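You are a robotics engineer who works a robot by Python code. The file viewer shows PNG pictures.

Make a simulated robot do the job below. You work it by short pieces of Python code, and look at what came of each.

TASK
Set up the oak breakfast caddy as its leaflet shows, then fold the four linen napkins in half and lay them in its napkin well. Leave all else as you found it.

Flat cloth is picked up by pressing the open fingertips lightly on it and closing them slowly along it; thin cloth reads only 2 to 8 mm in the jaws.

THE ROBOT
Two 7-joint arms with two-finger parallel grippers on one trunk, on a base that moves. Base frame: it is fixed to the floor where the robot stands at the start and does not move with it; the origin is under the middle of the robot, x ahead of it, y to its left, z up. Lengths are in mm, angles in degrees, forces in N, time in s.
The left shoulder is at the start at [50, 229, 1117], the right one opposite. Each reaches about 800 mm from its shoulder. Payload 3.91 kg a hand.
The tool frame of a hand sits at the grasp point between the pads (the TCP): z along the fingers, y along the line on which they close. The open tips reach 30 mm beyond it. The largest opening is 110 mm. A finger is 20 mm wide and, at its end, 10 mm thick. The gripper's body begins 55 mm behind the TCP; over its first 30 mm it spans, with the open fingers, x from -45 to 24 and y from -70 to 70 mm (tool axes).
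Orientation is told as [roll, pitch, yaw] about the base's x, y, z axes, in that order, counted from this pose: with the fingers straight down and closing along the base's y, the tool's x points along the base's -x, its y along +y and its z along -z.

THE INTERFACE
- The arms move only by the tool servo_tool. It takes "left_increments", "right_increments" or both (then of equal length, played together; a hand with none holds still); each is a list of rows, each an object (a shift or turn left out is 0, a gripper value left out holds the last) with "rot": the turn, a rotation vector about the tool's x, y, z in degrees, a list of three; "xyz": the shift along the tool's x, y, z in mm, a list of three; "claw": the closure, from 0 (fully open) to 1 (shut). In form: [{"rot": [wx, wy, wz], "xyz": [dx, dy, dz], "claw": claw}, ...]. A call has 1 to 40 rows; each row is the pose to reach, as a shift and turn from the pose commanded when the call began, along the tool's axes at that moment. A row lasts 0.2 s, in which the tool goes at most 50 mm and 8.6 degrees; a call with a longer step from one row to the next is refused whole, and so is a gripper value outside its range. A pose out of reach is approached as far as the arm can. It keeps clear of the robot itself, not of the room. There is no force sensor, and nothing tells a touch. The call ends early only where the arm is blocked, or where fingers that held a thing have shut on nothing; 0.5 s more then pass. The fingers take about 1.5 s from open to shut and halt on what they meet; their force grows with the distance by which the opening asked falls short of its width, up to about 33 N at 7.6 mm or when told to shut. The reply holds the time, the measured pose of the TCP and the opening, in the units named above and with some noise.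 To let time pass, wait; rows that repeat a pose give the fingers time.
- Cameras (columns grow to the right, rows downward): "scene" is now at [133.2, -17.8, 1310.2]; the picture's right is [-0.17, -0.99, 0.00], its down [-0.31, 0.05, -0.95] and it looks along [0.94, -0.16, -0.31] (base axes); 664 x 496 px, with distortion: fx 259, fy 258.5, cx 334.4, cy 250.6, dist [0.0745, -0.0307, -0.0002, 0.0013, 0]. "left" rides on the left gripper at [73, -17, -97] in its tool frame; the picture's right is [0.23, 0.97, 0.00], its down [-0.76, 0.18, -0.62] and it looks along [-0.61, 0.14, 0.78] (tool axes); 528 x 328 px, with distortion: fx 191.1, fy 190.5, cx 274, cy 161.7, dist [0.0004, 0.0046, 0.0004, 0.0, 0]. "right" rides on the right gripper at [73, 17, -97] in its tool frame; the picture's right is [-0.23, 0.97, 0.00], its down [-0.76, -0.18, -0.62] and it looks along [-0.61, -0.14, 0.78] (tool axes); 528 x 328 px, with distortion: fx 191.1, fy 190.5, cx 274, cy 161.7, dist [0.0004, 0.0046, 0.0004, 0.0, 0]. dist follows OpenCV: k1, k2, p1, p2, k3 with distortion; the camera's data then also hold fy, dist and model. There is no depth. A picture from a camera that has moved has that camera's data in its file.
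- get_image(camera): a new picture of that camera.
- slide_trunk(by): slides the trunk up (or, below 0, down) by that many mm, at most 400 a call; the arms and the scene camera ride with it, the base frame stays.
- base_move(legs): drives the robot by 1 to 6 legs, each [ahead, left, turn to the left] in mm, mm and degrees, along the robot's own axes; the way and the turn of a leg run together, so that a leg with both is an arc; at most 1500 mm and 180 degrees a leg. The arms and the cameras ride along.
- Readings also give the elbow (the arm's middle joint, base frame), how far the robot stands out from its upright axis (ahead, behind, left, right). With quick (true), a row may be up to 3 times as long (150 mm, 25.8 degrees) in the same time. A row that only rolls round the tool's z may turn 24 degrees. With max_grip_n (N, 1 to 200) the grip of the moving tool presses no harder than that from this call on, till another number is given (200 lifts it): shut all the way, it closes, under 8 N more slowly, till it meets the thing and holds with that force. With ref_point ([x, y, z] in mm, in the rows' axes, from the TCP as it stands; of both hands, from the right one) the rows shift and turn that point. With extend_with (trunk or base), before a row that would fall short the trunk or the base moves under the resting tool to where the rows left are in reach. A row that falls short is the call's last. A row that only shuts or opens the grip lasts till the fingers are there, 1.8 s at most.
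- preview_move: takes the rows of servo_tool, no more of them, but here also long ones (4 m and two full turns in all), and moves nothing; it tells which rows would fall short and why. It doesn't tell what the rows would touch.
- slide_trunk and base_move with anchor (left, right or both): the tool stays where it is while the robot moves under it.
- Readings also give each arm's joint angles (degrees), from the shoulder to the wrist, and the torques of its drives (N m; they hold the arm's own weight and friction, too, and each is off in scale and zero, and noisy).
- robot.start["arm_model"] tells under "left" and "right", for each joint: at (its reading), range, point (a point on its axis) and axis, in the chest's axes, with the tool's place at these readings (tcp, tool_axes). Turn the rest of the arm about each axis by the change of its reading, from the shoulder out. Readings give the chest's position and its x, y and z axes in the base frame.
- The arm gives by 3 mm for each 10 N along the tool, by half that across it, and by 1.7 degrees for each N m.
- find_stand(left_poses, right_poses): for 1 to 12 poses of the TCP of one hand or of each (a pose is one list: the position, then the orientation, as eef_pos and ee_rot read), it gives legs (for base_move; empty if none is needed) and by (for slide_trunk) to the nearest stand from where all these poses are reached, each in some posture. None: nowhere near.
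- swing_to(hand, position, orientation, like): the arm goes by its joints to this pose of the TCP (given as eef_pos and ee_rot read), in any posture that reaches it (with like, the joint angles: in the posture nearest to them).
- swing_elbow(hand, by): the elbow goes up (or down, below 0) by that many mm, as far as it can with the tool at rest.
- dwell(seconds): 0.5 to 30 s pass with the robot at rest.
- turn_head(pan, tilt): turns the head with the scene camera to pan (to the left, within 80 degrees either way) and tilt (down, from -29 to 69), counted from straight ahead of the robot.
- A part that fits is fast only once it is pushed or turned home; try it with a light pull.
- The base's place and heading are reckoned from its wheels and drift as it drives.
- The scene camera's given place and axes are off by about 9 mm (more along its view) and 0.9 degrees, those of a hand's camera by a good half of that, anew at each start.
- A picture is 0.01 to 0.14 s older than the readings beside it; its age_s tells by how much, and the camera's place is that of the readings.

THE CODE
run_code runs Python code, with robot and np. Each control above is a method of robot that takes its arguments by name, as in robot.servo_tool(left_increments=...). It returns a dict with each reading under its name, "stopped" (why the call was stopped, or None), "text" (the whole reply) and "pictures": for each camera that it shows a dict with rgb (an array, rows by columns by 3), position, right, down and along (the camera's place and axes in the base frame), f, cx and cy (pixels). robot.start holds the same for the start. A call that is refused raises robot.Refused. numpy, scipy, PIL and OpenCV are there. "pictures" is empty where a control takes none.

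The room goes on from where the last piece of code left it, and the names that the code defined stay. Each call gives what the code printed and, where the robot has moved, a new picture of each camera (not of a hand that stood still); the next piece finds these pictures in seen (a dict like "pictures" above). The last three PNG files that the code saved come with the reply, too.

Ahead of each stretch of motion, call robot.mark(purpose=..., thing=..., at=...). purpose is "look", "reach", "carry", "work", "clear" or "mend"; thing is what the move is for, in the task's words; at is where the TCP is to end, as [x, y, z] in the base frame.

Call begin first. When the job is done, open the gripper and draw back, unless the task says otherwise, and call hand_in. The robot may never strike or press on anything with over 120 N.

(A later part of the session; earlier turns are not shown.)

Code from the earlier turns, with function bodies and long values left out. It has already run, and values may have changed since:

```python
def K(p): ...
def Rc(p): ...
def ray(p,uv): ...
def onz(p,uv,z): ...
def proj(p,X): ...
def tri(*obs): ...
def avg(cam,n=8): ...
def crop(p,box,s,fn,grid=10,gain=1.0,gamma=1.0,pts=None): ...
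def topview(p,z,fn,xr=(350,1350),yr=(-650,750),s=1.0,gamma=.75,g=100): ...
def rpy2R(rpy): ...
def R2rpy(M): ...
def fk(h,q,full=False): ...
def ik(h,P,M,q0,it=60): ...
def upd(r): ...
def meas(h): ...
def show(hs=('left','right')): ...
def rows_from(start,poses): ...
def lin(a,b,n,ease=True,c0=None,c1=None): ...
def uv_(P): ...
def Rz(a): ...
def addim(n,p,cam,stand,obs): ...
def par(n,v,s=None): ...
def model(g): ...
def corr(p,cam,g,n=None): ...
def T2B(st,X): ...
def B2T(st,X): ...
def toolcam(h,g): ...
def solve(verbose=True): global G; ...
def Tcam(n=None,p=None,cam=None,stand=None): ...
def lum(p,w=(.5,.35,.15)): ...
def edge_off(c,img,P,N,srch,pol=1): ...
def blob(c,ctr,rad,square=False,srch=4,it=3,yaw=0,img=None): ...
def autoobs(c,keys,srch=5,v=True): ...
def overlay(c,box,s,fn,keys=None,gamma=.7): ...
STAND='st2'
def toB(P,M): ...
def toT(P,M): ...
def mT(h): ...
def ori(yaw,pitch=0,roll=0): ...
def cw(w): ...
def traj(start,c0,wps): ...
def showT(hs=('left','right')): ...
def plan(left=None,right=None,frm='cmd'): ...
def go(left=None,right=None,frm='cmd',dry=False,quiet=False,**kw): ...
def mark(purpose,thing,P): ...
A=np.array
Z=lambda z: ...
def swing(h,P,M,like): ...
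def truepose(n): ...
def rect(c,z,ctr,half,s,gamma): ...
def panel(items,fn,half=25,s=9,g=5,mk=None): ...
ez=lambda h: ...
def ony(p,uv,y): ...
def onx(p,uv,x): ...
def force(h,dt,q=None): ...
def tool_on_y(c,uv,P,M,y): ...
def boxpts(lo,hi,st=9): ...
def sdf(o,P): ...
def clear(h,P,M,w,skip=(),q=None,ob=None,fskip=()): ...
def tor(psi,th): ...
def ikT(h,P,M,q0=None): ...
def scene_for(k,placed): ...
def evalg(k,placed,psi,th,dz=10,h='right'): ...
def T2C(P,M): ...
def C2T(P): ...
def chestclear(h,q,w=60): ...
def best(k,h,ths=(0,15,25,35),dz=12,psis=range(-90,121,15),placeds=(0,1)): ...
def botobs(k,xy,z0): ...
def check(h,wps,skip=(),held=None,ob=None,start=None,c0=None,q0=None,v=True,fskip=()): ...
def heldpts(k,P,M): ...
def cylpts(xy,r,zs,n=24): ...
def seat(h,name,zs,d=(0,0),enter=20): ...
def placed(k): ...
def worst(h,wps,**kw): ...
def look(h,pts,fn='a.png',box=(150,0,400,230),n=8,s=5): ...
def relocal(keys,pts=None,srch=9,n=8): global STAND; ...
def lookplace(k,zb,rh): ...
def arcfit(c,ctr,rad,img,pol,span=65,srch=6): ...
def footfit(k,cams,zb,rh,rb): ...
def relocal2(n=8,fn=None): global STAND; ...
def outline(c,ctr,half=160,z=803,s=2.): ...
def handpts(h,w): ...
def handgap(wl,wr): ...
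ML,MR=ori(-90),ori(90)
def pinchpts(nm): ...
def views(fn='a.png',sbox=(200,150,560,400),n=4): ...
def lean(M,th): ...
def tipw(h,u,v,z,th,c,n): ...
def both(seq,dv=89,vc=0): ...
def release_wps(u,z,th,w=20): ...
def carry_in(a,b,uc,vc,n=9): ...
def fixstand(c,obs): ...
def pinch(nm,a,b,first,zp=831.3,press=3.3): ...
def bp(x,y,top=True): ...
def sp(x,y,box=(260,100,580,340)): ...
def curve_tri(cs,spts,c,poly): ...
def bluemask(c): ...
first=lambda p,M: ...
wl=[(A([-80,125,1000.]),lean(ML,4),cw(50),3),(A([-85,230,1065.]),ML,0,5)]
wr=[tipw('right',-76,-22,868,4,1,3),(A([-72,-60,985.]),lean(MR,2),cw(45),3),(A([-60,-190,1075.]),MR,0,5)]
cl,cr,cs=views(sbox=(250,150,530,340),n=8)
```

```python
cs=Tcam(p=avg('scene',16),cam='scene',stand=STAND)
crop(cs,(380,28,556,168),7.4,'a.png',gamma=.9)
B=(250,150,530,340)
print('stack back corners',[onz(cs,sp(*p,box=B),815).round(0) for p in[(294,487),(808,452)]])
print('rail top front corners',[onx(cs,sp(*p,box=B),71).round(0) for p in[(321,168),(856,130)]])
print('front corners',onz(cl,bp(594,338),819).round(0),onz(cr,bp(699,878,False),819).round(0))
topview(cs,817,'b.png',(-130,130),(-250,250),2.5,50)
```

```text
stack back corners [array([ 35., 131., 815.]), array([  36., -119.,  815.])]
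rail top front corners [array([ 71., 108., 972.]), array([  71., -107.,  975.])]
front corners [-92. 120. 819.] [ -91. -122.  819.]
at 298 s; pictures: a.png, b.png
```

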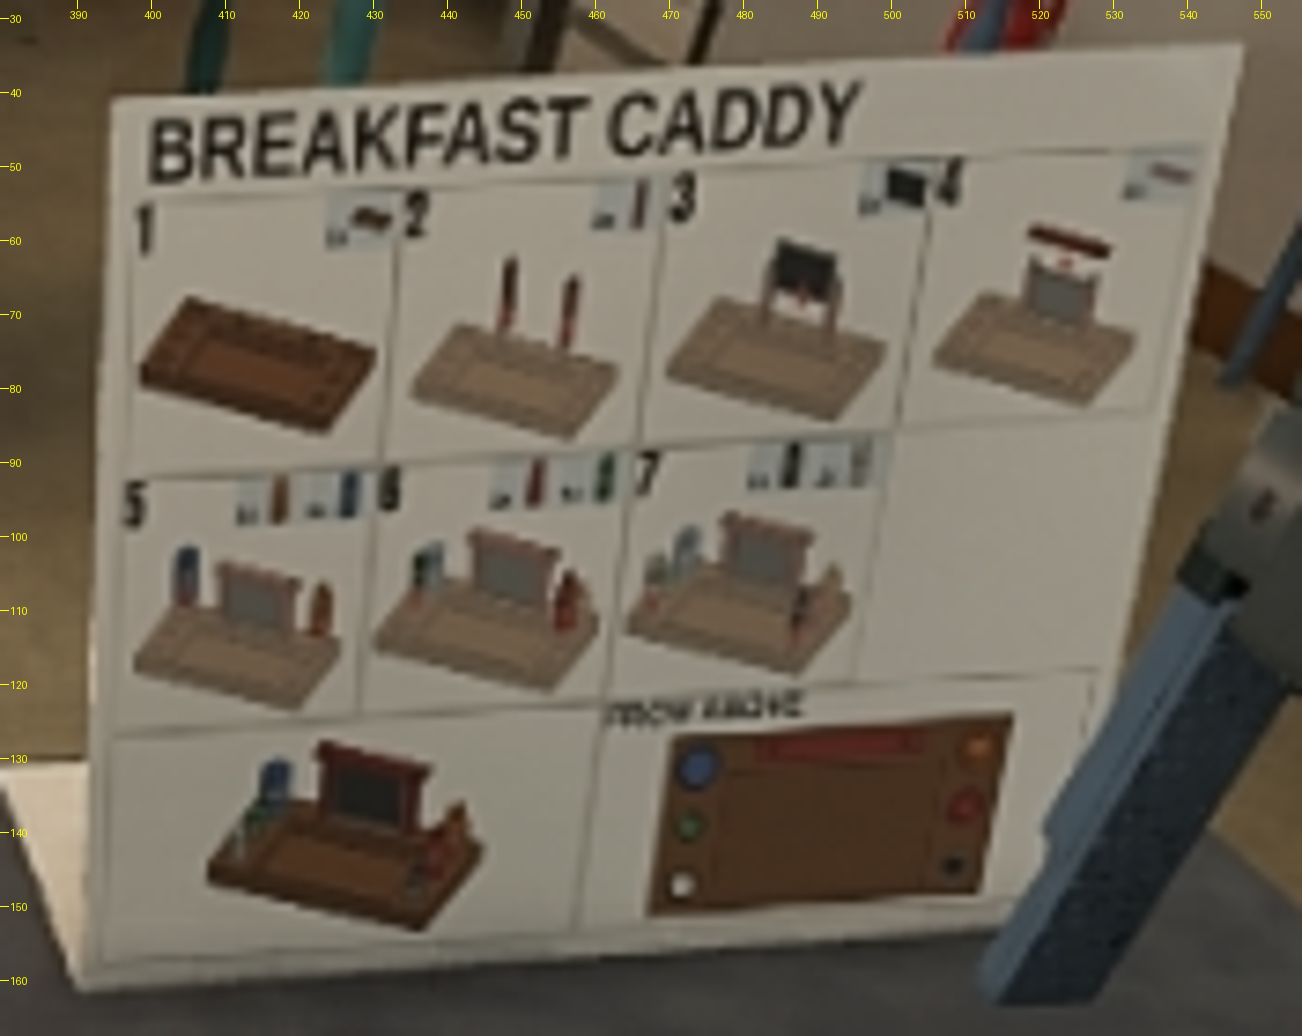

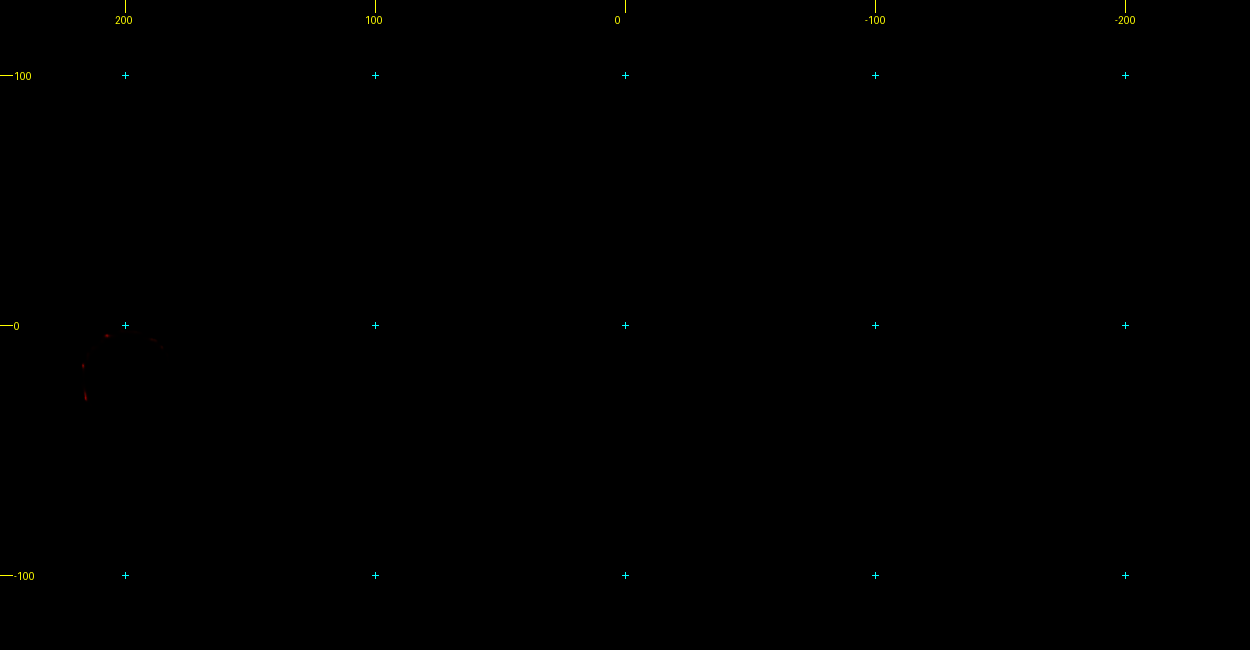

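Request:
hand_in()

```text
Handed in.
```

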